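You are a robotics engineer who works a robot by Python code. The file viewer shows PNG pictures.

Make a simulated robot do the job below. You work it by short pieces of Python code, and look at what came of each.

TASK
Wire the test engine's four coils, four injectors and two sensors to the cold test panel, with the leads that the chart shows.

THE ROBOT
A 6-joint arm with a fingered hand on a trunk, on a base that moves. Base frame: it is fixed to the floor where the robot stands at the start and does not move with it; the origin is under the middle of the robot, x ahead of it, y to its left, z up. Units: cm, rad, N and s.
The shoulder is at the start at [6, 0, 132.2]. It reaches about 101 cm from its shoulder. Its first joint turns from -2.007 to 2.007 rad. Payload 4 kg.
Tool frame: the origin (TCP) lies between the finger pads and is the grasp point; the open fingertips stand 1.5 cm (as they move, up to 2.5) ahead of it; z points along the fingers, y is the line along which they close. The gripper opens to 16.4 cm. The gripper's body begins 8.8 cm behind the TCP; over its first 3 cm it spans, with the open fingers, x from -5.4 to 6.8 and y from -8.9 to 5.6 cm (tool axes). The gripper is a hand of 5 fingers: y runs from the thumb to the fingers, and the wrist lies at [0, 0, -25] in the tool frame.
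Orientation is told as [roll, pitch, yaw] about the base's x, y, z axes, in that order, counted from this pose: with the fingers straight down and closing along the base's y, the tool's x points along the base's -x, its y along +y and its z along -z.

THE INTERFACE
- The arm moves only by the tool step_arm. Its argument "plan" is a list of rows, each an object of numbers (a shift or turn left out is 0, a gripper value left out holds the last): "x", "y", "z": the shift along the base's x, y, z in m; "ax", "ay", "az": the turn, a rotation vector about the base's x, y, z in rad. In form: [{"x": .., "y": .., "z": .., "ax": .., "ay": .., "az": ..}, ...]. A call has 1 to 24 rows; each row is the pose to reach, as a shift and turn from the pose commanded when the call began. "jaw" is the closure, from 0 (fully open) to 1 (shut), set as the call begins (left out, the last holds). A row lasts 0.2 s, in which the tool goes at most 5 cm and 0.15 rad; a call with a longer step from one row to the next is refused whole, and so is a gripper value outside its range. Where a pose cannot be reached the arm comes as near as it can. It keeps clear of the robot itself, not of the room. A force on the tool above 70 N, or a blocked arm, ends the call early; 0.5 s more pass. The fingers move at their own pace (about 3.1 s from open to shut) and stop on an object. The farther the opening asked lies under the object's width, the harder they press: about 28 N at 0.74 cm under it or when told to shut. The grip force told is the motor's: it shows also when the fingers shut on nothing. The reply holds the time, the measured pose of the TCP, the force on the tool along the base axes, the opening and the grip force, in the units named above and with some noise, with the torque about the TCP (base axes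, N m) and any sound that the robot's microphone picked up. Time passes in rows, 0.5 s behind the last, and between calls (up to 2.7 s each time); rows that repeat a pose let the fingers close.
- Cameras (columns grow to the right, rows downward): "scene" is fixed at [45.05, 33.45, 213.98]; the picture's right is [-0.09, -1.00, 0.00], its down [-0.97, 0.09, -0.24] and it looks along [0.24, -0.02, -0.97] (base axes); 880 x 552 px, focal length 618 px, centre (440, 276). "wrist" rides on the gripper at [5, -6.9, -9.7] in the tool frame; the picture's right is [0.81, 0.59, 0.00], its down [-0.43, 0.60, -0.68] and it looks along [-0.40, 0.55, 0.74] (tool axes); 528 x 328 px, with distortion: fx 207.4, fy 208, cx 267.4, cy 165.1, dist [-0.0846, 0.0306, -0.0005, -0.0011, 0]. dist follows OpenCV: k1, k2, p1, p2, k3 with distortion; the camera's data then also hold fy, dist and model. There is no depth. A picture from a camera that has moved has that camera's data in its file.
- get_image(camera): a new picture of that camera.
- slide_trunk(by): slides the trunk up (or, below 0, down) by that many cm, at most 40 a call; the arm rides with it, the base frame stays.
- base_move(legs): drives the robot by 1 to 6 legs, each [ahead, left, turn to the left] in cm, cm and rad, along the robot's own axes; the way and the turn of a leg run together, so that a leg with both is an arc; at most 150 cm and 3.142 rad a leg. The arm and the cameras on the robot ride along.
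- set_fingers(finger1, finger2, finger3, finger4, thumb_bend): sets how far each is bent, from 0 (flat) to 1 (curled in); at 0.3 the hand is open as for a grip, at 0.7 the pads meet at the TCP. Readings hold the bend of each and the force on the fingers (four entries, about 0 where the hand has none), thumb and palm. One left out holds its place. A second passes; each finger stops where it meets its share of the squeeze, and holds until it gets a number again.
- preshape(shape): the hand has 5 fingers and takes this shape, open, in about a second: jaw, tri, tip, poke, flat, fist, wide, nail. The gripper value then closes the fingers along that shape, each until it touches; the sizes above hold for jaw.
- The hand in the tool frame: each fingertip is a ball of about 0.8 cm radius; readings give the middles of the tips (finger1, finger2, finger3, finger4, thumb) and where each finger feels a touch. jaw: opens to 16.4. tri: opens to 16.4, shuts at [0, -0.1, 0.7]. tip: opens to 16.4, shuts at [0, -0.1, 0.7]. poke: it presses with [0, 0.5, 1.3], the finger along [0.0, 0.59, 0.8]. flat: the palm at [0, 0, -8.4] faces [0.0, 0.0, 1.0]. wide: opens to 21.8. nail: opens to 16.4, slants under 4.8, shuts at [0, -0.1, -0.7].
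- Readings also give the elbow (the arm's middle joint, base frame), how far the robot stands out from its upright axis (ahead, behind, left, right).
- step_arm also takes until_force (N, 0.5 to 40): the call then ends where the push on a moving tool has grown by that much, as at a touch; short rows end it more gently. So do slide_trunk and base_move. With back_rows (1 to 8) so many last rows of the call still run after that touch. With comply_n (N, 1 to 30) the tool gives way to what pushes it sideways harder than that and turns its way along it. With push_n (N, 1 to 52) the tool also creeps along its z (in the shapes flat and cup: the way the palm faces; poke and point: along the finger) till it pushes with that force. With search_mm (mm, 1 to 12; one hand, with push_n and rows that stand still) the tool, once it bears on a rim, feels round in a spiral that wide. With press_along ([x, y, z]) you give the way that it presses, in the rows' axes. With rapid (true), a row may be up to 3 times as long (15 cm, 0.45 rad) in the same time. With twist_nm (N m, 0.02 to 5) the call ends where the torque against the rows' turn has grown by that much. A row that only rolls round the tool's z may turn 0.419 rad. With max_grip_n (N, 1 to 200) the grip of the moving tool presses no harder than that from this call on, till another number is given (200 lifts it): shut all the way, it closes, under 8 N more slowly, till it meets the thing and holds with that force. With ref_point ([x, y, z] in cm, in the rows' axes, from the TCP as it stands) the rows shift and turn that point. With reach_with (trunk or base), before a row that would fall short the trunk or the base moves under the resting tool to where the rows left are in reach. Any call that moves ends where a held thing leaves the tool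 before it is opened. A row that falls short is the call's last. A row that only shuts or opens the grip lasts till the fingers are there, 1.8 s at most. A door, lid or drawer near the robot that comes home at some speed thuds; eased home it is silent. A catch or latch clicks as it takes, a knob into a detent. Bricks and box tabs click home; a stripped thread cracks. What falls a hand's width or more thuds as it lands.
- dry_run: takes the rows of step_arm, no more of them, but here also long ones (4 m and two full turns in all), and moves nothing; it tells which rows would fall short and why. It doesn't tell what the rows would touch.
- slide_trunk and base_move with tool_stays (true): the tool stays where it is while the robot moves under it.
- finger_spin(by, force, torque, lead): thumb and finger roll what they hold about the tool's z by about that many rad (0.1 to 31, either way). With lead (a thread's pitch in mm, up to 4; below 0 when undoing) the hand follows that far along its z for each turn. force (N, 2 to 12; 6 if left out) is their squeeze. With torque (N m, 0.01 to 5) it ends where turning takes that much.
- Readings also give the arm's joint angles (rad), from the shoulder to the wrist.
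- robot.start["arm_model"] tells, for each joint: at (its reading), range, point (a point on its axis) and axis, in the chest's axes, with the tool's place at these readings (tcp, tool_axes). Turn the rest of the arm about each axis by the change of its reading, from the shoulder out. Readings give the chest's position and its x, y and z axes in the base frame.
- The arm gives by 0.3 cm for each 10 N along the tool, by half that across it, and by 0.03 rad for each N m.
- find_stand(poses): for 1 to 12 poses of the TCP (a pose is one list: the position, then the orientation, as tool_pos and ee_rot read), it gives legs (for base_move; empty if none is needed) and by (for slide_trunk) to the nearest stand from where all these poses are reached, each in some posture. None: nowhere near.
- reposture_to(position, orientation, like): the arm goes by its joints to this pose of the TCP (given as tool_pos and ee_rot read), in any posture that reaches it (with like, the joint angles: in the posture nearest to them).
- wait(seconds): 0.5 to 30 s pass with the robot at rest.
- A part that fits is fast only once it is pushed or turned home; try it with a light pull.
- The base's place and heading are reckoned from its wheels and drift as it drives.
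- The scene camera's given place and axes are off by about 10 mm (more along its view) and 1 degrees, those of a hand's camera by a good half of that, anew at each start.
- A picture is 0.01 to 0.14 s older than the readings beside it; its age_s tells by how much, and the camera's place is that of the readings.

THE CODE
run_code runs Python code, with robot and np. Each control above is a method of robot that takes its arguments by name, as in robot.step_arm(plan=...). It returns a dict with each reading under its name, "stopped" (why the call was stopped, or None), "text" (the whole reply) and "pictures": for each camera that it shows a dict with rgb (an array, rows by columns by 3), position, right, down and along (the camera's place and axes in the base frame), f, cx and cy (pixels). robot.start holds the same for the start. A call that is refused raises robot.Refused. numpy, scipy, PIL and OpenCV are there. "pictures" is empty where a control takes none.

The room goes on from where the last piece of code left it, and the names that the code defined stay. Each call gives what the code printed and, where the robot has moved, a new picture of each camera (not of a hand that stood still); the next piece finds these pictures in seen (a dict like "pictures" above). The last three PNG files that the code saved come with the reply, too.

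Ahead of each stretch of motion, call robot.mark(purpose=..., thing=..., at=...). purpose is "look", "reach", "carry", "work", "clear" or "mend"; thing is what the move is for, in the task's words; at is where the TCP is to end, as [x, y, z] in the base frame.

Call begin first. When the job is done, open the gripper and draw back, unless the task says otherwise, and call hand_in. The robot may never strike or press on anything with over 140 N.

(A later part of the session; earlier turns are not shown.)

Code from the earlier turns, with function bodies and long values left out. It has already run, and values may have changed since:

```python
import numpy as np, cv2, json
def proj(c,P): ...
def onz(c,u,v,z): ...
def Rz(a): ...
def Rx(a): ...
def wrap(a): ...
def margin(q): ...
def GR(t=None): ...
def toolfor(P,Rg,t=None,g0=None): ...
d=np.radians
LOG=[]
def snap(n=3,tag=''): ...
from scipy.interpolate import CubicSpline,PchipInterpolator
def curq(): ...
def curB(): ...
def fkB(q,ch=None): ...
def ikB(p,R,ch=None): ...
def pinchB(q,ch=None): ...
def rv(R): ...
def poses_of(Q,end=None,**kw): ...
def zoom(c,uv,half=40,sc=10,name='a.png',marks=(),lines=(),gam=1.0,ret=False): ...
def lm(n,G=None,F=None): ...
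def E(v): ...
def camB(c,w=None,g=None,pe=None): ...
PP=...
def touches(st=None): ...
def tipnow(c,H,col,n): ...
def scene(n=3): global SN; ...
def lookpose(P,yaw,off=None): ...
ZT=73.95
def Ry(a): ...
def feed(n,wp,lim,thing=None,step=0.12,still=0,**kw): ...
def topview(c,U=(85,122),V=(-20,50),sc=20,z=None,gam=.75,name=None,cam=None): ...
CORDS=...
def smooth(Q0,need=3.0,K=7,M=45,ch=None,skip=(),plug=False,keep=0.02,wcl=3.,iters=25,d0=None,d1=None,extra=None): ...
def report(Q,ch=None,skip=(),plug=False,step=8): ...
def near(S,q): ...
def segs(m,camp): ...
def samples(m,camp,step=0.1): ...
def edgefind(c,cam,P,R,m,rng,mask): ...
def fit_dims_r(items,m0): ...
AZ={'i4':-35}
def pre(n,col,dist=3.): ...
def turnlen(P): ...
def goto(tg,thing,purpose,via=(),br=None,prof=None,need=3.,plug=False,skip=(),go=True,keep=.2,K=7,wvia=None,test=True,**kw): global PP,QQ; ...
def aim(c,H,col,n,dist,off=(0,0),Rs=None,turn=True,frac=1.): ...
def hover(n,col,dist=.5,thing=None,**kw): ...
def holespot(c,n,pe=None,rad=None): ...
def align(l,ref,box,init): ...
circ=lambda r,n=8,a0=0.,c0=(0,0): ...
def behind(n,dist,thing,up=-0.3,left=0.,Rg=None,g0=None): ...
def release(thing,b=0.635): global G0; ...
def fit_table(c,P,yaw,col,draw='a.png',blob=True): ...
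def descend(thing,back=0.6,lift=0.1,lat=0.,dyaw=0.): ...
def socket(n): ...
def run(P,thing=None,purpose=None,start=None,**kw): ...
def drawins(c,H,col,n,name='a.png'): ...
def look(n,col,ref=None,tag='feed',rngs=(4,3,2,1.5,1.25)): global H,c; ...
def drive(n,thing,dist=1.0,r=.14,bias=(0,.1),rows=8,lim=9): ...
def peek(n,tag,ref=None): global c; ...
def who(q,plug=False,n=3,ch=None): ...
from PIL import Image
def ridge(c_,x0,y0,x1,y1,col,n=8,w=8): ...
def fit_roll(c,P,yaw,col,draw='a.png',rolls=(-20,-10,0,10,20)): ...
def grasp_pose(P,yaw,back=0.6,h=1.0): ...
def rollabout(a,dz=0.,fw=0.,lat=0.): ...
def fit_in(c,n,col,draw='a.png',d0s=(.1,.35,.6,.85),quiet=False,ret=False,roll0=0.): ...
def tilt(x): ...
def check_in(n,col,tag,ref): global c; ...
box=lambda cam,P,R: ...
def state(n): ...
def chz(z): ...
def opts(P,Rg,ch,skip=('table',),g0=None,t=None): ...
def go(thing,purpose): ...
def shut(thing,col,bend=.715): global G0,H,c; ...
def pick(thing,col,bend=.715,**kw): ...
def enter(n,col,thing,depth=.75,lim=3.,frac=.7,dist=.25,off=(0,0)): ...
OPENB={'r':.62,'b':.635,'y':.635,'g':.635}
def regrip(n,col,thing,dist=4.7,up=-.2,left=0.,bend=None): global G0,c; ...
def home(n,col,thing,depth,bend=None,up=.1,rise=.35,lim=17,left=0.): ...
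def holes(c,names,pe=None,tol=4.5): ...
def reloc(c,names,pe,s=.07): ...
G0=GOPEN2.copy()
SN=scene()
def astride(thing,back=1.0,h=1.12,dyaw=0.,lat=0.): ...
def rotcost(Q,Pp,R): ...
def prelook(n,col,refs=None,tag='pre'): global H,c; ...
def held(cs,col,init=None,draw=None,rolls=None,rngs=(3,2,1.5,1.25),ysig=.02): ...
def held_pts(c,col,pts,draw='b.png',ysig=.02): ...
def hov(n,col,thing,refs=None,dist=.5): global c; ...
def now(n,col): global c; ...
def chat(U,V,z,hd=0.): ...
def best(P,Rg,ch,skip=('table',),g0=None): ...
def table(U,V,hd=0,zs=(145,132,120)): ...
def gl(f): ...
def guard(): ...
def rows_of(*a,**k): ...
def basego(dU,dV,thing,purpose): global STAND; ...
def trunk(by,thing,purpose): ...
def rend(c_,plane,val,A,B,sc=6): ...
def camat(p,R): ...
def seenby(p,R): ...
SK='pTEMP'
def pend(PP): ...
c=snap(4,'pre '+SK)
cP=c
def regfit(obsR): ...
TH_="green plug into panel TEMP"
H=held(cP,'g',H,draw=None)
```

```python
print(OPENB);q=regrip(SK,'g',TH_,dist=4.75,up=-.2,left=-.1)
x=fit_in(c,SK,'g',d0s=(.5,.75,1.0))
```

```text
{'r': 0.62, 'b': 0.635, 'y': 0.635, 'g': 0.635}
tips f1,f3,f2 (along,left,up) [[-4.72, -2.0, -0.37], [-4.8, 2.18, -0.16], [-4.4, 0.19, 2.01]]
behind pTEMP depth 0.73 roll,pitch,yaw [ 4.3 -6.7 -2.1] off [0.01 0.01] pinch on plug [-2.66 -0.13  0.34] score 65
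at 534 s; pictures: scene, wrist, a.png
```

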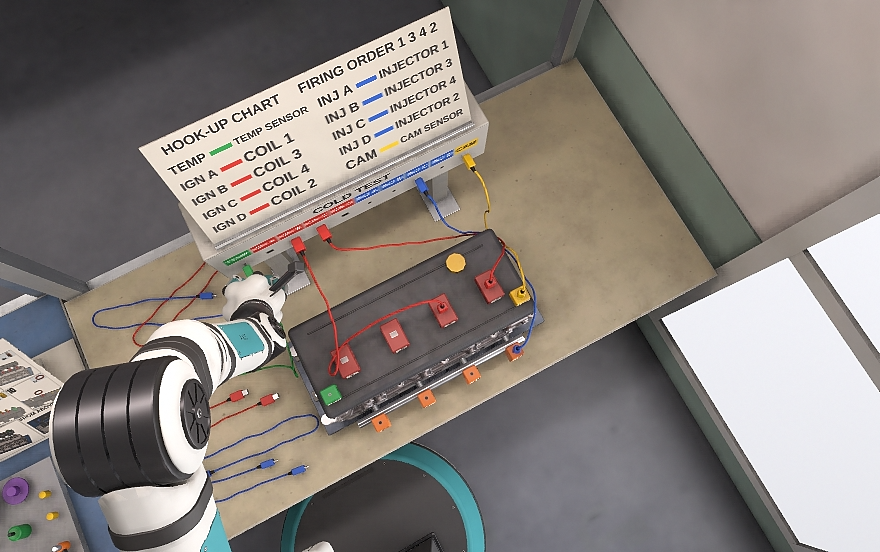

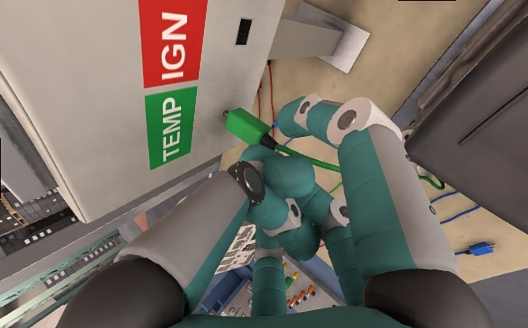

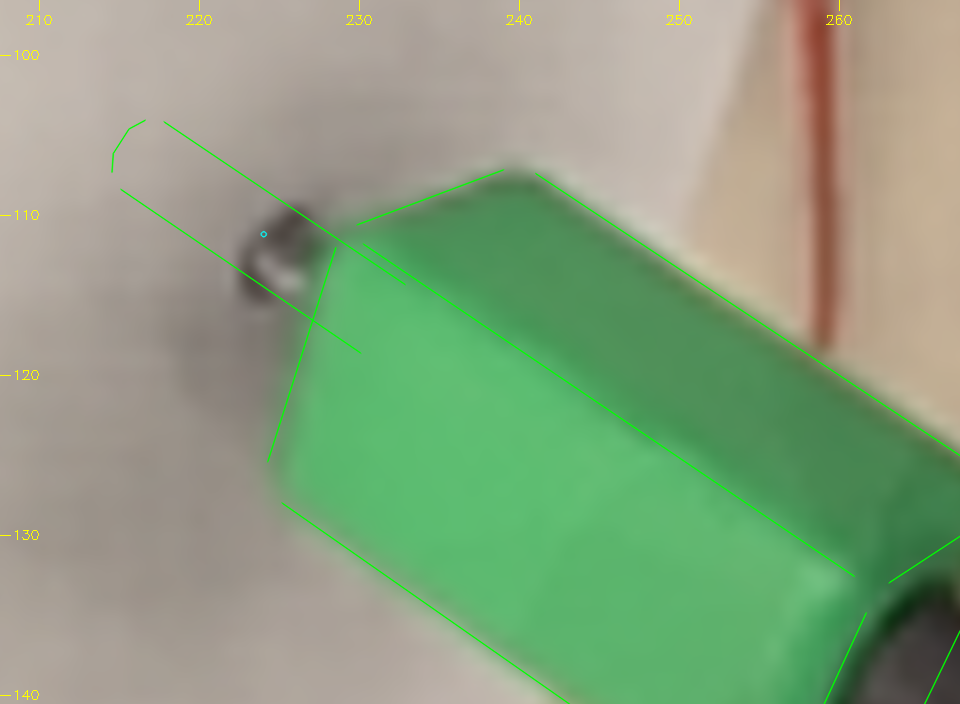

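```python
ok=home(SK,'g',TH_,0.75,up=.35,left=-.1);print(ok)
def seat(n):
    global c
    pe=c['pe'].copy();c=snap(3,'home '+n);c['pe']=pe;zoom(c,(260,130),(60,40),8,'b.png',gam=.7)
seat(SK)
```

```text
tips f1,f3,f2 (along,left,up) [[-4.26, -0.76, -0.07], [-4.12, 0.92, -0.02], [-4.27, 0.08, 2.14]]
[3.2, 3.5]
gap 0.15 rest 0.66 -0.12 0.21
moved [ 1.32 -0.15  0.66] force [-12.2   0.2   4.7] fingers 8.4 6.5 ['heard: snap']
True
at 538 s; pictures: scene, wrist, b.png
```

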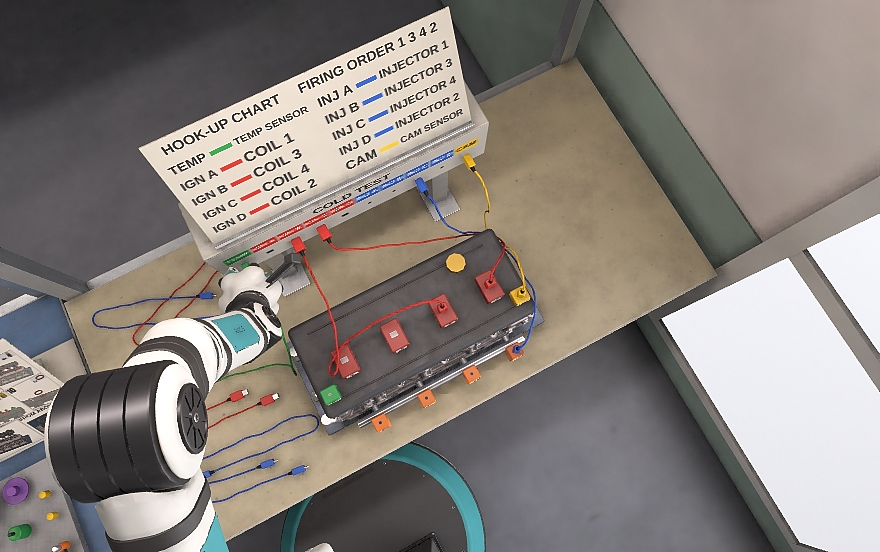

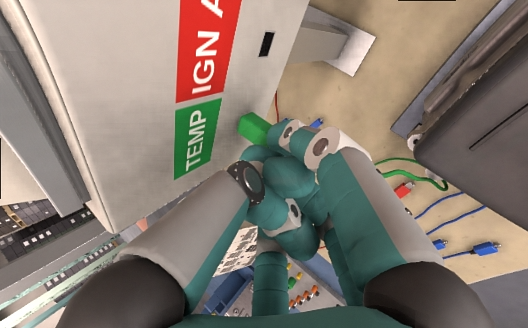

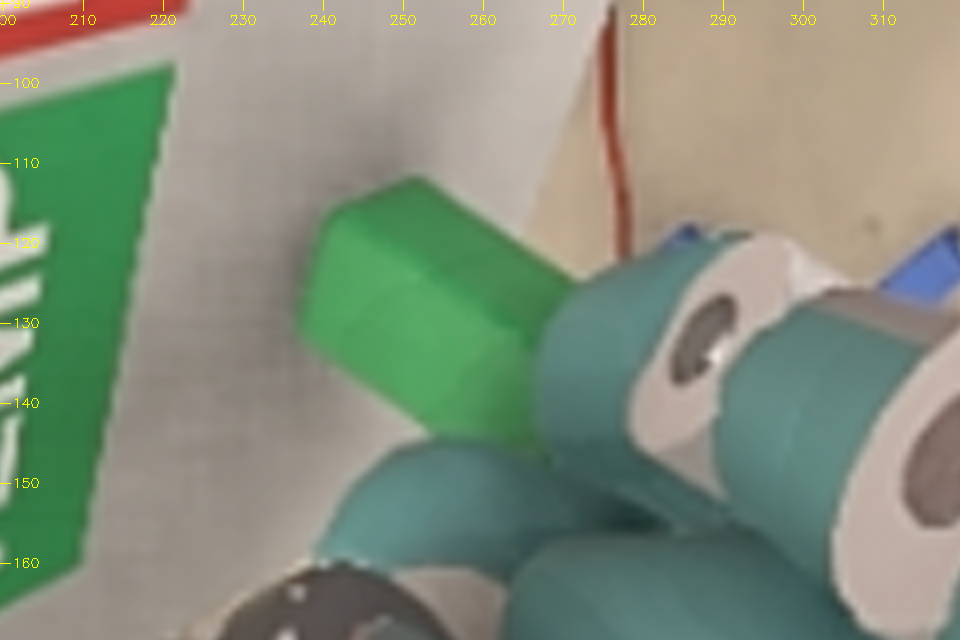

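```python
release("green plug in panel TEMP",.635);scene(3);pe=c['pe'];c=snap(3,'rel');c['pe']=pe
print([onz(SN,u,v,ZT+.2).round(1).tolist() for u,v in((295,367),(260,368),(230,376),(197,386))])
print(proj(camB(c),np.array([[87,58,74.5],[87,64,74.5],[90,63,74.5]])).round())
a=topview(SN,U=(60,110),V=(25,80),sc=10);b=topview(c,U=(60,110),V=(25,80),sc=10);Image.fromarray(np.hstack([a,b])).save('a.png')
```

```text
fingers [0.1, 0.0, 0.0, 0.0, 0.1, 0.0] []
[[81.5, 36.8, 74.2], [85.0, 44.0, 74.2], [86.5, 50.8, 74.2], [87.9, 58.3, 74.2]]
[[333. 202.]
 [321. 215.]
 [314. 206.]]
at 539 s; pictures: scene, wrist, a.png
```

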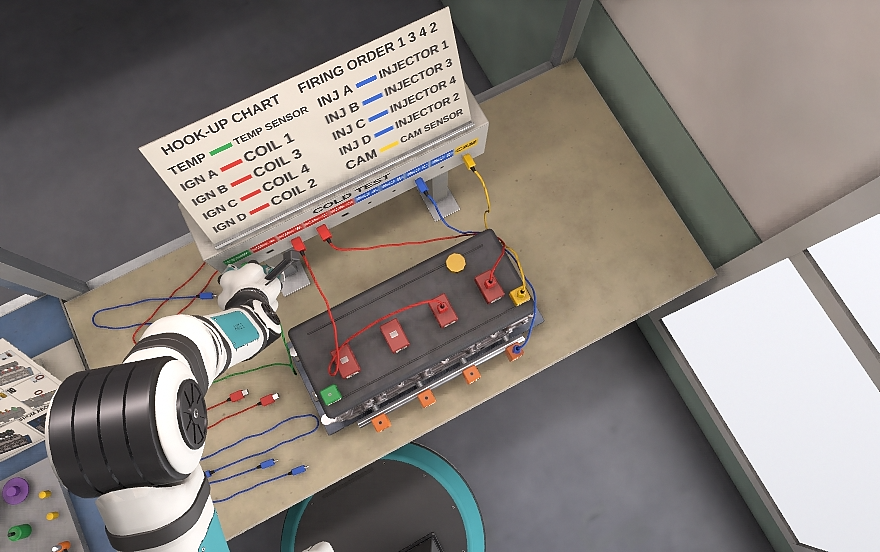

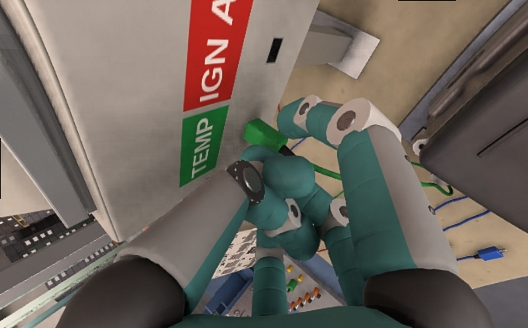

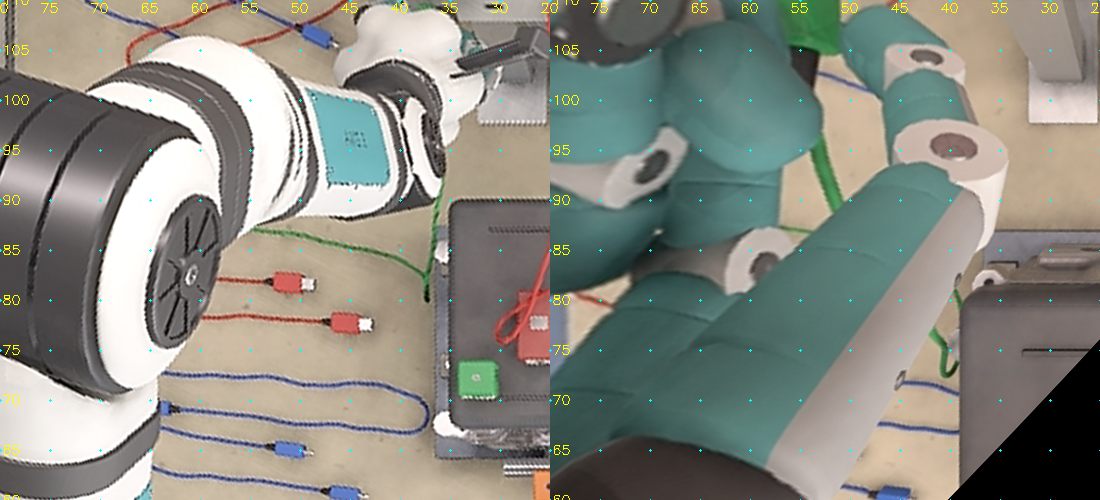

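```python
CORDS['G']=np.array([(97.5,32.1,105),(91,32.2,104.3),(87,33,100),(83,35,88),(79,36.5,79),(82,37,75)],float)
WHAT="green lead's second plug";PLUG=np.array([89,63.5,ZT+.7]);PYAW=d(80)
S_,Rs=socket(SK);p0=pinchB(curq());tg=toolfor(*lookpose(PLUG,PYAW,(-7,0,10)))
r=goto(tg,WHAT,"reach",via=[p0+Rs@[-2.5,0.3,3.],p0+[-5,7,5],[88,52,100]],br=1,prof=[(.15,.02)])
c=snap(3,'over G2');scene(2);topview(c,U=(70,110),V=(45,85),sc=20,name='a.png')
```

```text
min clear 1.03 at 0 (sphere 4), margin 0.34, min|j6| 0.41, rows 12
[95, 32, 106]:1.0 [92, 33, 108]:2.2 [90, 37, 110]:3.9 [89, 41, 110]:6.3 [88, 47, 106]:5.4 [88, 51, 102]:5.4 [88, 54, 97]:7.0 [88, 56, 91]:7.3 [88, 57, 85]:5.6
[ 0.32  0.88  2.01 -0.48 -0.41 -2.31] -> [ 0.07  1.47  1.48 -1.72 -0.65 -2.19] turn [1.41, 1.39]
12 rows; every row is in reach
at [ 0.08  1.46  1.5  -1.7  -0.65 -2.21] off [-0.11  0.09 -0.01] fingers 0.1 0.1 []
at 542 s; pictures: scene, wrist, a.png
```

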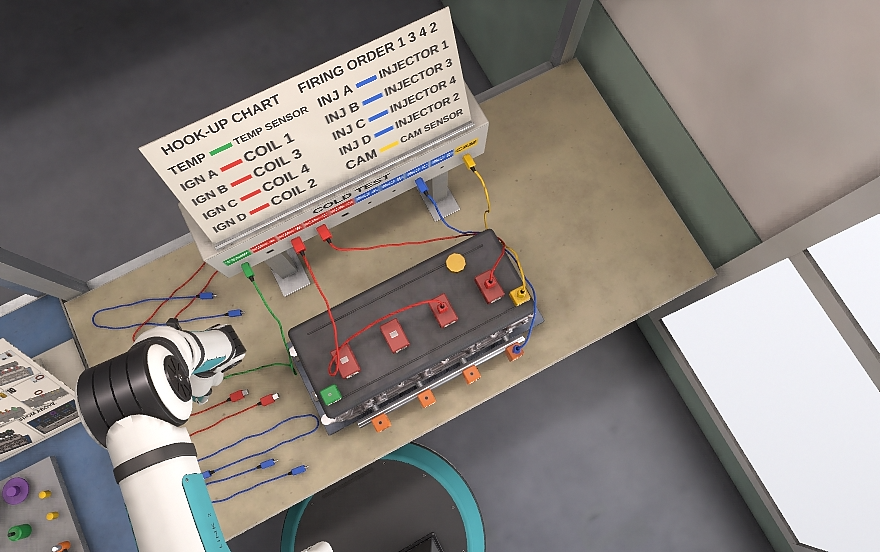

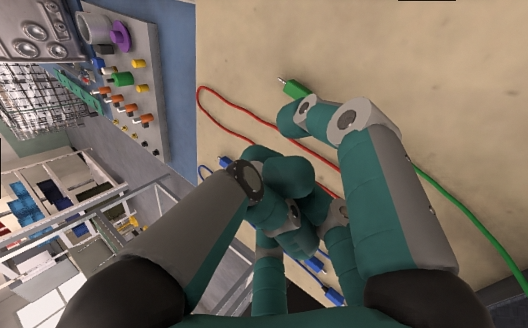

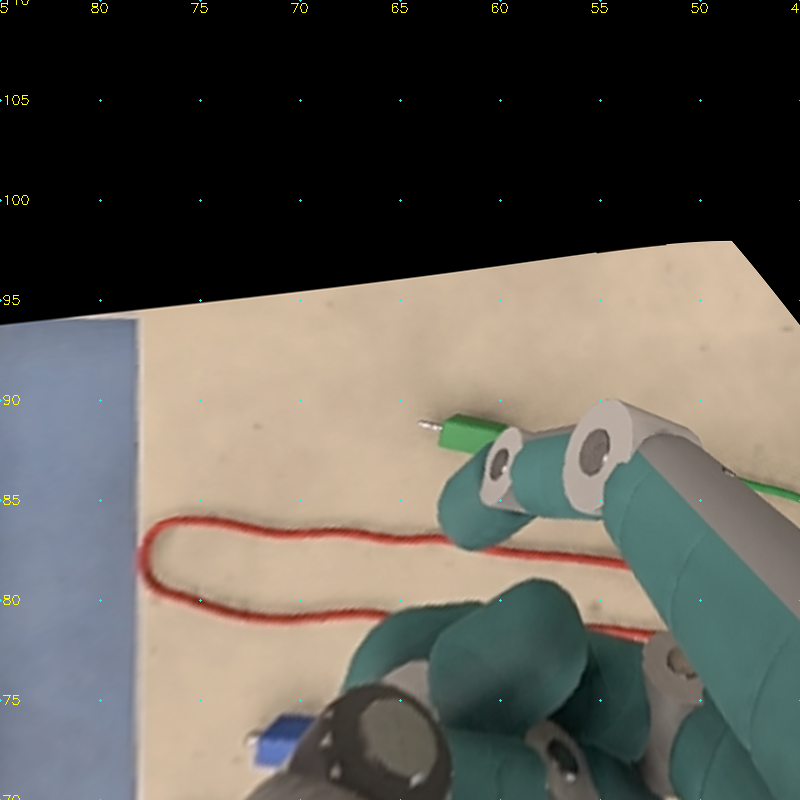

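```python
PLUG,PYAW=fit_table(c,np.array([88.5,61.1,ZT+.7]),d(78),'g',draw='c.png',blob=False)
if abs(PLUG[0]-88.5)<.6 and abs(PLUG[1]-61.1)<.6:
    pick(WHAT,'g',back=1.0,h=1.12);H=held(c,'g',H,draw='b.png')
```

```text
table fit [88.42 61.05] yaw 77.9 n 128 med 0.17
tips f1,f3 (fwd,left,above table) [[-0.93, -2.06, 0.94], [-0.95, 2.1, 0.99]]
bend [0.66, 0.66] fingers [6.0, 0.0, 6.3, 0.0]
tips f1,f3 (fwd,left,above table) [[-0.49, -1.26, 1.13], [-0.51, 1.34, 1.08]]
held: centre [ 0.61  0.01 -0.23] roll,pitch,yaw [0.  2.6 1.2] sd [2.  2.  1.6] tip [ 3.4   0.07 -0.35] score 27
held: centre [ 0.71  0.2  -0.46] roll,pitch,yaw [0.1 2.2 0.2] tip [ 3.5   0.21 -0.56] score 27
at 545 s; pictures: scene, wrist, c.png, a.png, b.png
```

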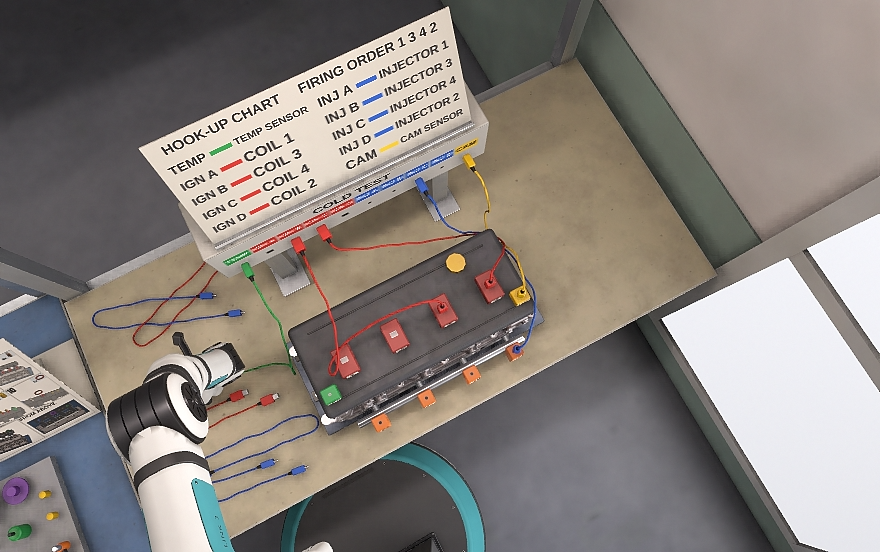

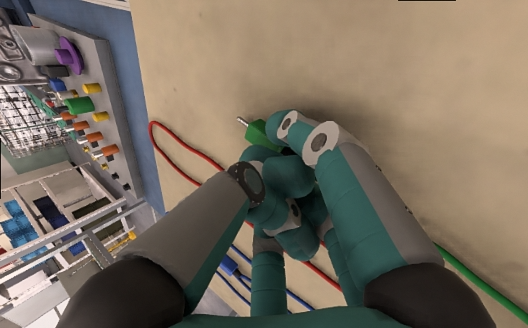

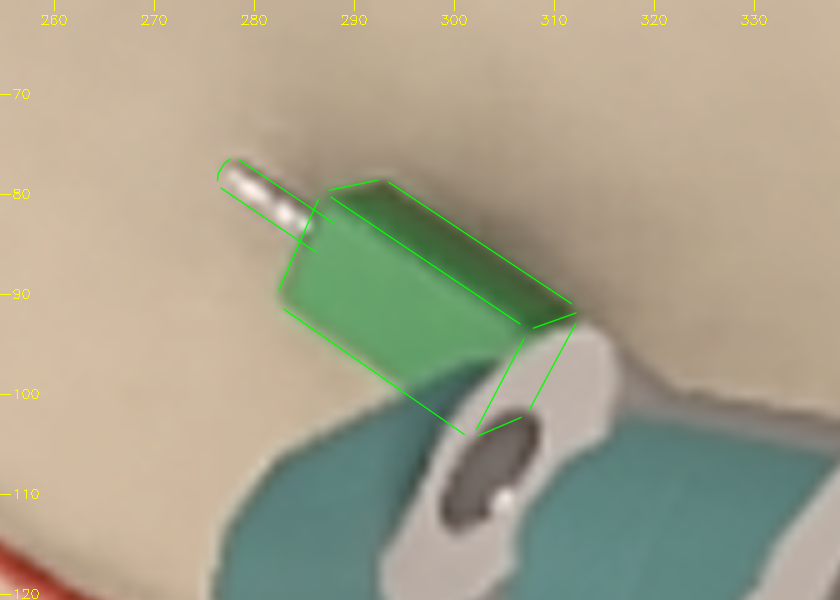

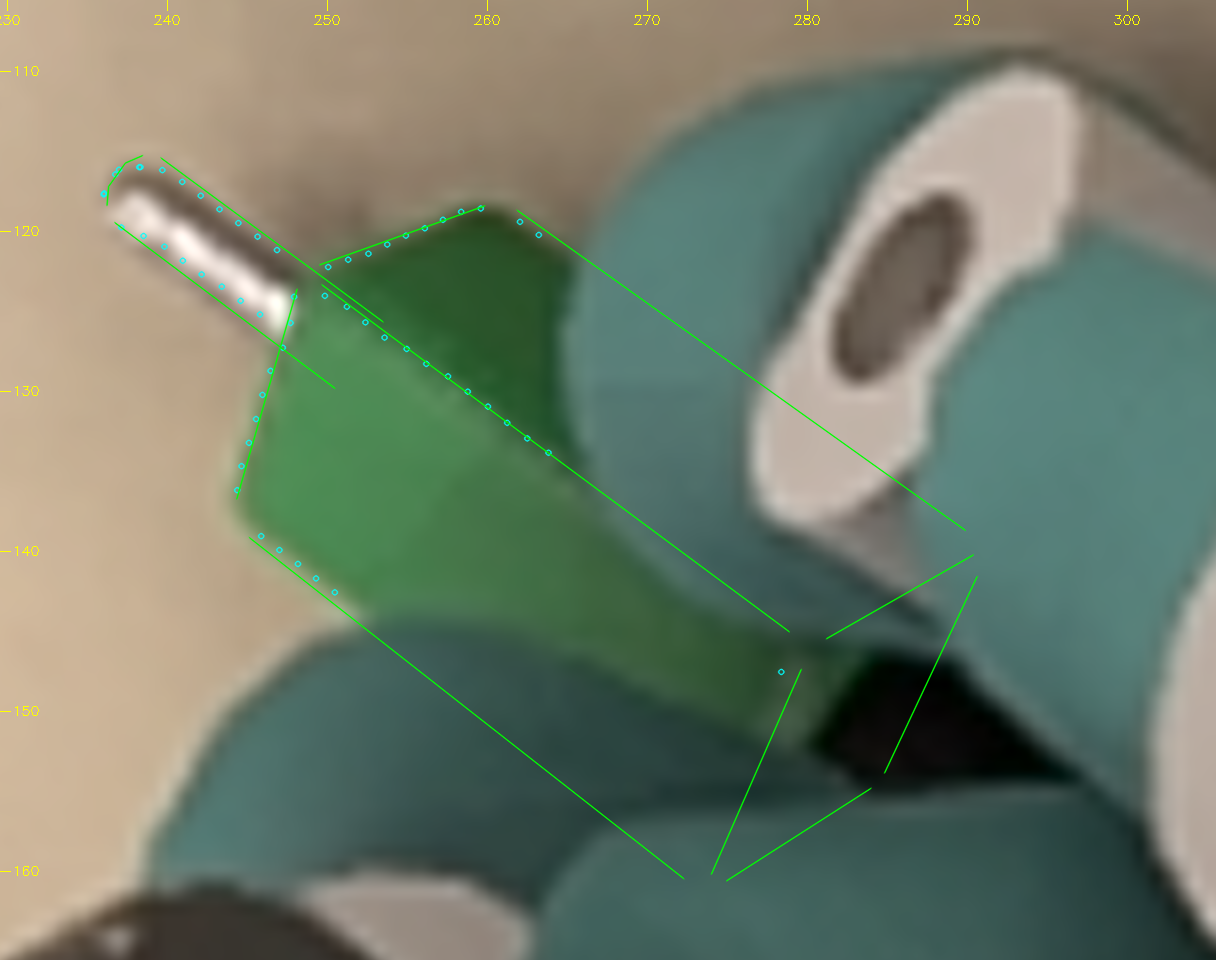

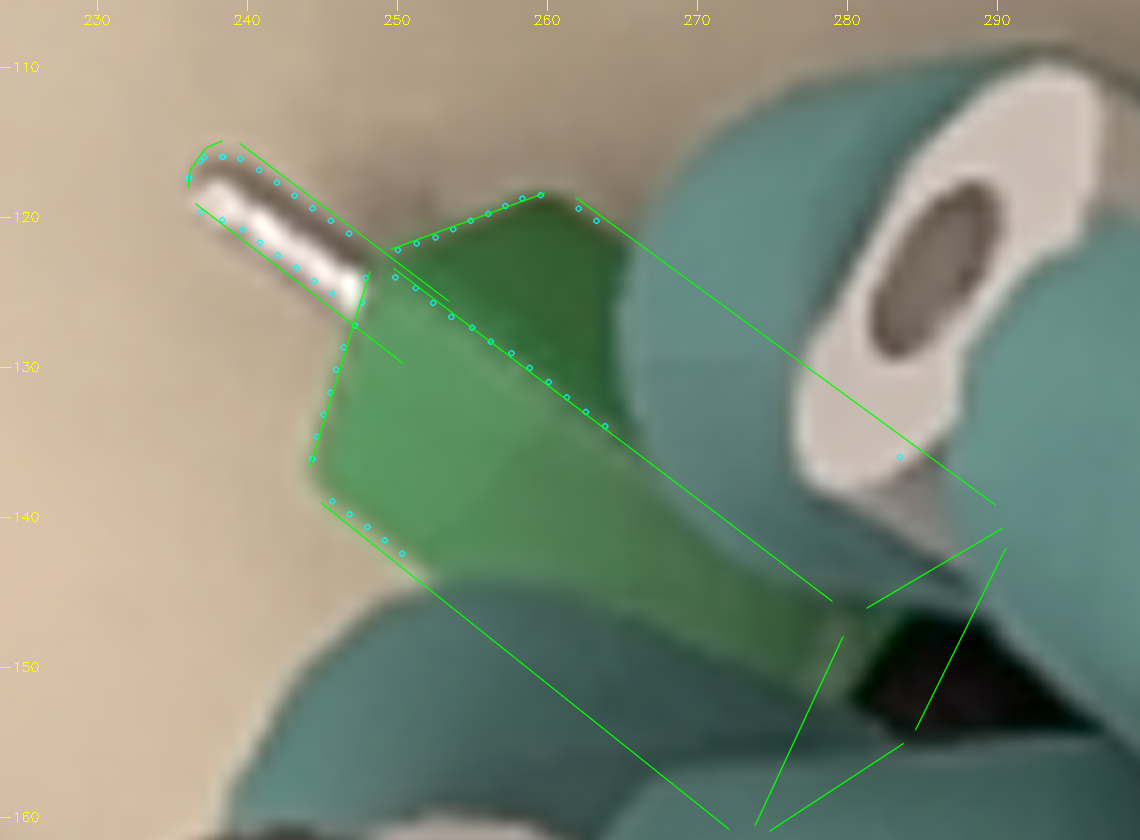

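```python
scene(4);zoom(SN,(340,372),(36,40),12,'a.png',marks=[proj(SN,lm('temp')),proj(SN,lm('c1'))])
for uv in((333,357),(329.5,368),(332,375),(337,373),(339,360),(339,345)): print(uv,[onz(SN,*uv,z).round(1).tolist() for z in(95,99)])
CG=CORDS.pop('G')
for az in(-20,0,15,30,45):
    AZ['temp']=az;S_,Rs=socket('temp')
    for q in ikB(*toolfor(S_-Rs[:,0]*2.6,Rs)):
        if margin(q)>.03: print(az,q.round(2),round(margin(q),2),who(q,n=3))
print(curq().round(2))
```

```text
(333, 357) [[75.8, 26.0, 95.0], [75.1, 25.6, 99.0]]
(329.5, 368) [[74.2, 27.5, 95.0], [73.6, 27.0, 99.0]]
(332, 375) [[72.8, 27.6, 95.0], [72.2, 27.2, 99.0]]
(337, 373) [[72.7, 26.6, 95.0], [72.1, 26.2, 99.0]]
(339, 360) [[74.8, 25.2, 95.0], [74.1, 24.8, 99.0]]
(339, 345) [[77.4, 23.9, 95.0], [76.7, 23.6, 99.0]]
0 [ 0.99  1.28  2.37  2.37  1.26 -2.95] 0.05 [(-4.6, 'B4', 26), (-4.6, 'C3', 26), (-4.6, 'R1', 26)]
0 [ 0.99  1.28  2.37 -0.77 -1.26  0.19] 0.15 [(-4.6, 'B4', 26), (-4.6, 'C3', 26), (-4.6, 'R1', 26)]
15 [ 1.1   1.23  2.28  2.03  1.05 -2.93] 0.07 [(-2.7, 'B4', 26), (-2.7, 'C3', 26), (-2.7, 'R1', 26)]
15 [ 1.1   1.23  2.28 -1.11 -1.05  0.21] 0.28 [(-2.7, 'B4', 26), (-2.7, 'C3', 26), (-2.7, 'R1', 26)]
30 [ 1.11  1.19  2.17  1.69  0.93 -2.8 ] 0.21 [(0.8, 'C3', 4), (2.2, 'coil1', 4), (2.2, 'temp', 4)]
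30 [ 1.11  1.19  2.17 -1.45 -0.93  0.35] 0.39 [(0.8, 'C3', 4), (2.2, 'coil1', 4), (2.2, 'temp', 4)]
45 [ 1.09  1.18  2.05  1.35  0.9  -2.62] 0.38 [(0.8, 'C3', 5), (2.2, 'temp', 4), (2.4, 'coil1', 4)]
45 [ 1.09  1.18  2.05 -1.79 -0.9   0.52] 0.51 [(0.8, 'C3', 5), (2.2, 'temp', 4), (2.4, 'coil1', 4)]
[-0.    1.75  1.17 -1.61 -0.62 -2.18]
at 545 s; pictures: a.png
```

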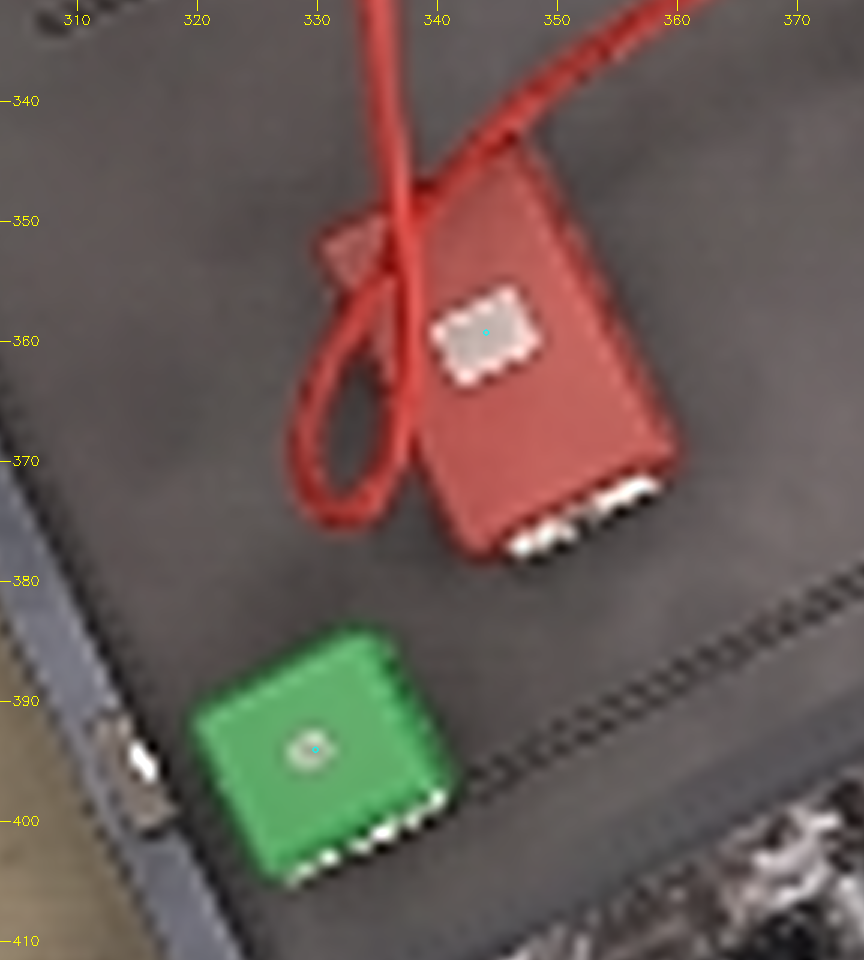

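```python
SK='temp';AZ[SK]=45;TH_="green plug into temp sensor";p0=pinchB(curq());tg=pre(SK,'g',3.)
goto(tg,TH_,"carry",via=[p0+[0,-.5,6],[81,50,98],[73,37,106]],br=1,plug=True,test=False,prof=[(.1,0.01)])
def oris(step=8):
    for q in QQ[::step]:
        Rg=fkB(q)[1]@GR();print(pinchB(q).round(0),'tail',(-Rg[:,0]).round(1),'hand side',Rg[:,2].round(1),q.round(2))
oris(10)
```

```text
min clear 0.16 at 0 (sphere 4), margin 0.40, min|j6| 0.62, rows 27
[88, 61, 75]:0.2 [88, 60, 81]:2.6 [87, 58, 87]:7.7 [84, 54, 93]:3.5 [81, 50, 99]:3.0 [78, 45, 103]:3.0 [74, 39, 106]:5.4 [72, 34, 105]:5.1 [69, 29, 103]:3.4
[-0.    1.75  1.17 -1.61 -0.62 -2.18] -> [ 1.1   1.07  2.13 -1.83 -0.91  0.56] turn [3.55, 2.73]
[88. 61. 75.] tail [-0.2 -1.  -0. ] hand side [-0.  0.  1.] [-0.    1.75  1.17 -1.61 -0.62 -2.18]
[88. 60. 81.] tail [-0.5 -0.9 -0. ] hand side [ 0.2 -0.2  1. ] [ 0.05  1.63  1.32 -1.62 -0.72 -1.79]
[87. 58. 87.] tail [-0.8 -0.7  0. ] hand side [ 0.4 -0.4  0.8] [ 0.13  1.49  1.5  -1.62 -0.82 -1.45]
[84. 54. 93.] tail [-0.9 -0.4  0.2] hand side [ 0.4 -0.6  0.6] [ 0.25  1.34  1.71 -1.62 -0.9  -1.14]
[81. 50. 99.] tail [-0.9 -0.2  0.4] hand side [ 0.3 -0.8  0.4] [ 0.41  1.21  1.91 -1.65 -0.97 -0.83]
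[ 78.  45. 103.] tail [-0.8  0.   0.6] hand side [ 0.1 -1.   0.2] [ 0.59  1.1   2.06 -1.7  -1.   -0.51]
[ 74.  39. 106.] tail [-0.6  0.1  0.8] hand side [-0.1 -1.   0. ] [ 0.79  1.03  2.15 -1.76 -1.01 -0.16]
[ 72.  34. 105.] tail [-0.3  0.1  1. ] hand side [-0.4 -0.9 -0. ] [ 0.97  1.03  2.16 -1.81 -0.97  0.19]
[ 69.  29. 103.] tail [ 0. -0.  1.] hand side [-0.7 -0.7 -0. ] [ 1.1   1.07  2.13 -1.83 -0.91  0.56]
at 545 s; pictures: none, as the robot has not moved
```

```python
def ypr(R):
    Rg=R@GR();return Rg
def pathR(tg,via,keys,N=80):
    """keys: (share,yaw,pitch down,roll) of the plug frame between the present and the end pose"""
    q0=curq();R0=curB()[1]@GR();R1=tg[1]@GR();pts=np.array([pinchB(q0)]+[np.array(v,float) for v in via]+[tg[0]+tg[1]@G0])
    L=np.r_[0,np.cumsum(np.linalg.norm(np.diff(pts,axis=0),axis=1)**.75+1e-6)];L/=L[-1];sp=PchipInterpolator(L,pts)
    us=[k[0] for k in keys];an=PchipInterpolator(us,np.radians([k[1:] for k in keys]));F=lambda u:(lambda a:Rz(a[0])@Ry(a[1])@Rx(a[2]))(an(u))
    e0,e1=rv(R0@F(0).T),rv(R1@F(1).T);Q=[q0]
    for u in np.linspace(0,1,N+1)[1:]:
        S=ikB(*toolfor(sp(u),E(e0*(1-u)+e1*u)@F(u)))
        if not S: print('no ik at',u);return None
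        q=min(S,key=lambda s:np.abs(wrap(s-Q[-1])).sum());Q.append(Q[-1]+wrap(q-Q[-1]))
    return np.array(Q)
def gotoR(tg,via,keys,need=3.,plug=True,skip=(),keep=.2,K=9,raw=False,**kw):
    global QQ,PP
    Q=pathR(tg,via,keys)
    if Q is None: return
    print('raw margin %.2f min|j6| %.2f'%(min(margin(q) for q in Q),np.abs(Q[:,4]).min()))
    QQ=Q if raw else smooth(Q,need=need,K=K,M=53,keep=keep,plug=plug,skip=skip,extra=rotcost,iters=40);report(QQ,skip=skip,plug=plug,step=10)
    PP=poses_of(QQ,end=tg,**kw);print(QQ[0].round(2),'->',QQ[-1].round(2),'turn',[float(v) for v in turnlen(PP)])
gotoR(tg,[p0+[0,-.5,6],[81,50,98],[73,37,106]],[(0,78,0,0),(.12,80,3,0),(.4,115,50,0),(.7,170,80,0),(1,225,90,0)],keep=1.);oris(10)
```

```text
raw margin -5.25 min|j6| 0.25
min clear -0.49 at 79 (sphere 27), margin -5.25, min|j6| 0.39, rows 55
[88, 61, 75]:0.2 [89, 60, 80]:2.8 [87, 59, 87]:8.3 [84, 54, 93]:8.8 [81, 50, 98]:10.6 [77, 44, 103]:10.7 [76, 41, 105]:8.3 [69, 43, 106]:4.7 [69, 29, 103]:-0.5
[-0.    1.75  1.17 -1.61 -0.62 -2.18] -> [ 1.1   1.07  2.13 -8.11 -0.91  0.56] turn [4.88, 2.73]
[88. 61. 75.] tail [-0.2 -1.  -0. ] hand side [-0.  0.  1.] [-0.    1.75  1.17 -1.61 -0.62 -2.18]
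[89. 60. 80.] tail [-0.1 -1.   0.1] hand side [0.1 0.1 1. ] [-0.03  1.58  1.28 -1.95 -0.58 -1.87]
[87. 59. 87.] tail [-0.  -1.   0.2] hand side [0.1 0.2 1. ] [-0.04  1.38  1.46 -2.2  -0.56 -1.65]
[84. 54. 93.] tail [ 0.  -1.   0.3] hand side [0.1 0.3 0.9] [ 0.    1.18  1.68 -2.41 -0.54 -1.58]
[81. 50. 98.] tail [ 0.1 -1.   0.3] hand side [0.1 0.3 1. ] [ 0.09  1.    1.89 -2.35 -0.51 -1.79]
[ 77.  44. 103.] tail [ 0.1 -1.   0.2] hand side [-0.1  0.2  1. ] [ 0.29  0.85  2.09 -2.2  -0.52 -2.25]
[ 76.  41. 105.] tail [ 0.1 -1.   0.3] hand side [-0.3  0.2  0.9] [ 0.42  0.75  2.26 -1.89 -0.46 -2.76]
[ 69.  43. 106.] tail [ 0.6 -0.8 -0.1] hand side [-0.2 -0.3  0.9] [ 0.52  0.91  2.08 -2.44 -0.91 -2.86]
[ 69.  29. 103.] tail [-0.  0.  1.] hand side [-0.7 -0.7  0. ] [ 1.1   1.07  2.13 -8.11 -0.91  0.56]
at 545 s; pictures: none, as the robot has not moved
```

```python
for az in(-150,-135,-120,-105,-90,-75,-60,-45,60,75,90,110):
    AZ['temp']=az;S_,Rs=socket('temp')
    for q in ikB(*toolfor(S_-Rs[:,0]*2.6,Rs)):
        if margin(q)>-.1: print(az,q.round(2),round(margin(q),2),'sum %.1f'%(q[3]+q[5]),who(q,n=2))
```

```text
-150 [ 0.11  1.26  1.6  -0.53  1.16 -2.69] 0.26 sum -3.2 [(0.8, 'C3', 0), (2.2, 'coil1', 0)]
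-150 [ 0.11  1.26  1.6   2.61 -1.16  0.45] 0.25 sum 3.1 [(0.8, 'C3', 0), (2.2, 'coil1', 0)]
-135 [ 0.03  1.23  1.72 -0.71  1.06 -2.67] 0.33 sum -3.4 [(0.8, 'C3', 0), (2.2, 'temp', 4)]
-135 [ 0.03  1.23  1.72  2.43 -1.06  0.47] 0.35 sum 2.9 [(0.8, 'C3', 0), (2.2, 'temp', 4)]
-120 [-0.05  1.2   1.85 -0.93  0.98 -2.6 ] 0.4 sum -3.5 [(1.1, 'C3', 0), (2.2, 'temp', 4)]
-120 [-0.05  1.2   1.85  2.21 -0.98  0.54] 0.44 sum 2.8 [(1.1, 'C3', 0), (2.2, 'temp', 4)]
-105 [-0.12  1.19  1.98 -1.2   0.91 -2.48] 0.5 sum -3.7 [(1.7, 'C3', 0), (2.2, 'temp', 10)]
-105 [-0.12  1.19  1.98  1.95 -0.91  0.66] 0.5 sum 2.6 [(1.7, 'C3', 0), (2.2, 'temp', 10)]
-90 [-0.16  1.18  2.11 -1.51  0.91 -2.32] 0.46 sum -3.8 [(2.2, 'C3', 0), (2.2, 'temp', 10)]
-90 [-0.16  1.18  2.11  1.63 -0.91  0.82] 0.46 sum 2.5 [(2.2, 'C3', 0), (2.2, 'temp', 10)]
-75 [-0.17  1.21  2.23 -1.86  0.98 -2.15] 0.34 sum -4.0 [(2.2, 'temp', 10), (2.8, 'C3', 0)]
-75 [-0.17  1.21  2.23  1.29 -0.98  0.99] 0.34 sum 2.3 [(2.2, 'temp', 10), (2.8, 'C3', 0)]
-60 [-0.12  1.25  2.33 -2.2   1.14 -2.06] 0.24 sum -4.3 [(2.2, 'temp', 4), (3.4, 'C3', 0)]
-60 [-0.12  1.25  2.33  0.95 -1.14  1.08] 0.24 sum 2.0 [(2.2, 'temp', 4), (3.4, 'C3', 0)]
-45 [ 0.05  1.31  2.4  -2.55  1.38 -2.13] 0.03 sum -4.7 [(1.8, 'B4', 26), (1.8, 'C3', 26)]
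-45 [ 0.05  1.31  2.4   0.59 -1.38  1.02] 0.03 sum 1.6 [(1.8, 'B4', 26), (1.8, 'C3', 26)]
60 [ 1.03  1.19  1.91  1.06  0.94 -2.48] 0.47 sum -1.4 [(0.7, 'C3', 5), (2.2, 'temp', 4)]
60 [ 1.03  1.19  1.91 -2.08 -0.94  0.66] 0.47 sum -1.4 [(0.7, 'C3', 5), (2.2, 'temp', 4)]
75 [ 0.96  1.22  1.78  0.82  1.02 -2.39] 0.39 sum -1.6 [(1.2, 'C3', 5), (2.2, 'coil1', 15)]
75 [ 0.96  1.22  1.78 -2.32 -1.02  0.76] 0.39 sum -1.6 [(1.2, 'C3', 5), (2.2, 'coil1', 15)]
90 [ 0.87  1.25  1.66  0.62  1.11 -2.34] 0.3 sum -1.7 [(1.1, 'C3', 15), (2.0, 'coil1', 15)]
90 [ 0.87  1.25  1.66 -2.52 -1.11  0.8 ] 0.3 sum -1.7 [(1.1, 'C3', 15), (2.0, 'coil1', 15)]
110 [ 0.75  1.29  1.51  0.41  1.23 -2.35] 0.18 sum -1.9 [(-0.1, 'C3', 15), (2.0, 'coil1', 15)]
110 [ 0.75  1.29  1.51 -2.74 -1.23  0.79] 0.13 sum -1.9 [(-0.1, 'C3', 15), (2.0, 'coil1', 15)]
at 545 s; pictures: none, as the robot has not moved
```

```python
AZ[SK]=-65;tg=pre(SK,'g',3.)
goto(tg,TH_,"carry",via=[p0+[0,-.5,6],[83,50,97],[75,37,106]],br=0,plug=True,test=False,prof=[(.1,0.01)]);oris(10)
```

```text
min clear 0.16 at 0 (sphere 4), margin 0.17, min|j6| 0.00, rows 14
[88, 61, 75]:0.2 [89, 60, 81]:2.7 [88, 58, 86]:8.1 [85, 54, 92]:13.6 [83, 49, 98]:14.2 [80, 44, 102]:12.5 [76, 39, 105]:9.7 [73, 34, 105]:5.2 [69, 30, 103]:3.6
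[-0.    1.75  1.17 -1.61 -0.62 -2.18] -> [-0.17  1.11  2.39 -2.05  1.05 -2.11] turn [1.67, 1.67]
[88. 61. 75.] tail [-0.2 -1.  -0. ] hand side [-0.  0.  1.] [-0.    1.75  1.17 -1.61 -0.62 -2.18]
[89. 60. 81.] tail [-0.1 -1.   0.2] hand side [-0.   0.2  1. ] [-0.08  1.52  1.41 -1.64 -0.43 -2.18]
[88. 58. 86.] tail [-0.1 -0.9  0.4] hand side [-0.1  0.4  0.9] [-0.14  1.31  1.64 -1.65 -0.22 -2.21]
[85. 54. 92.] tail [-0.1 -0.8  0.6] hand side [-0.1  0.6  0.8] [-0.17  1.11  1.87 -1.66 -0.02 -2.27]
[83. 49. 98.] tail [-0.  -0.7  0.7] hand side [-0.2  0.7  0.7] [-0.2   0.95  2.05 -1.66  0.18 -2.33]
[ 80.  44. 102.] tail [-0.  -0.5  0.8] hand side [-0.2  0.8  0.5] [-0.22  0.83  2.21 -1.67  0.38 -2.38]
[ 76.  39. 105.] tail [-0.  -0.4  0.9] hand side [-0.3  0.9  0.3] [-0.22  0.78  2.33 -1.76  0.58 -2.35]
[ 73.  34. 105.] tail [ 0.  -0.2  1. ] hand side [-0.4  0.9  0.2] [-0.21  0.88  2.39 -1.91  0.79 -2.24]
[ 69.  30. 103.] tail [0. 0. 1.] hand side [-0.4  0.9  0. ] [-0.17  1.11  2.39 -2.05  1.05 -2.11]
at 545 s; pictures: none, as the robot has not moved
```

```python
r=go(TH_,"carry")
c=snap(4,'pre '+SK);H=held(c,'g',H,draw='b.png');zoom(c,(215,105),(50,45),8,'a.png',gam=.7,marks=[proj(camB(c),lm(n)) for n in('temp','c1')])
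```

```text
at [-0.17  1.12  2.39 -2.04  1.06 -2.1 ] off [-0.14  0.02 -0.29] fingers 5.6 5.6 []
held: centre [ 0.9  0.2 -0.7] roll,pitch,yaw [ 3.4 -5.9 -0.2] tip [ 3.69  0.19 -0.41] score 27
at 549 s; pictures: scene, wrist, b.png, a.png
```

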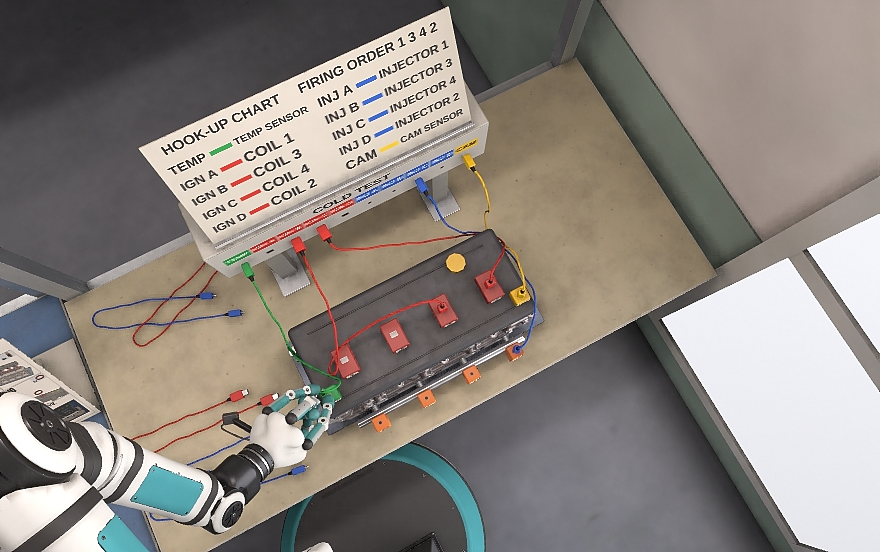

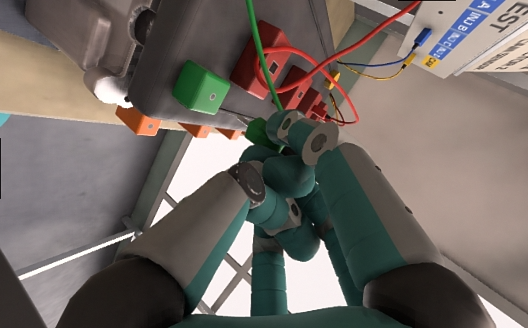

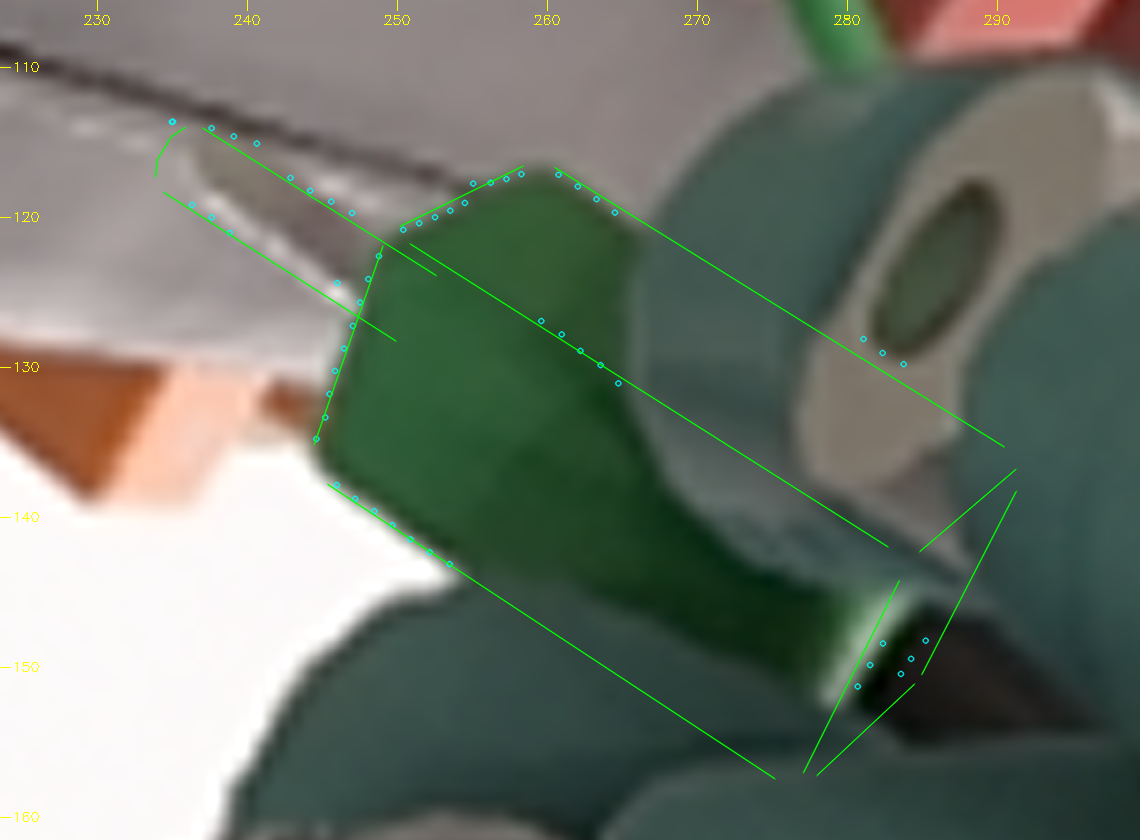

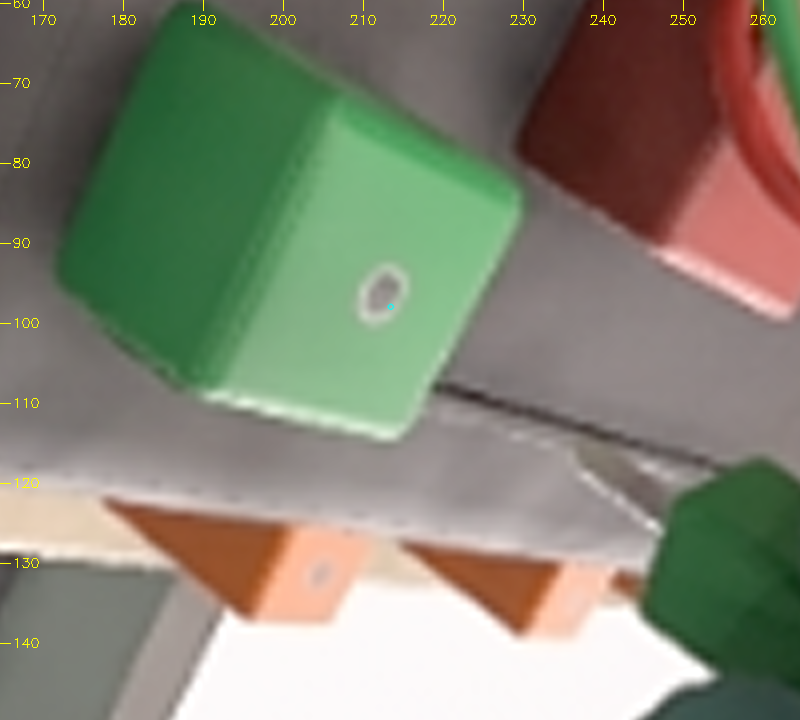

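```python
c=snap(8,'pre '+SK);zoom(c,(260,134),(32,26),16,'a.png',gam=.6)
cprev=[a for a in LOG if a.get('tag','').startswith('held green lead\'s second')][-1];zoom(cprev,(260,134),(32,26),16,'b.png',gam=.6)
print(np.array(cprev['st']['fingertips'])[[0,2]],np.array(c['st']['fingertips'])[[0,2]],touches(cprev['st']),touches(c['st']))
```

```text
[[ 1.2  -0.53  1.04]
 [-0.88  1.02  1.03]] [[ 1.2  -0.53  1.04]
 [-0.77  1.01  0.95]] [[0.73, -0.22, 0.99], None, [-0.41, 0.6, 1.0], None, None] [[0.79, -0.12, 1.02], None, [-0.37, 0.7, 1.03], None, None]
at 549 s; pictures: a.png, b.png
```

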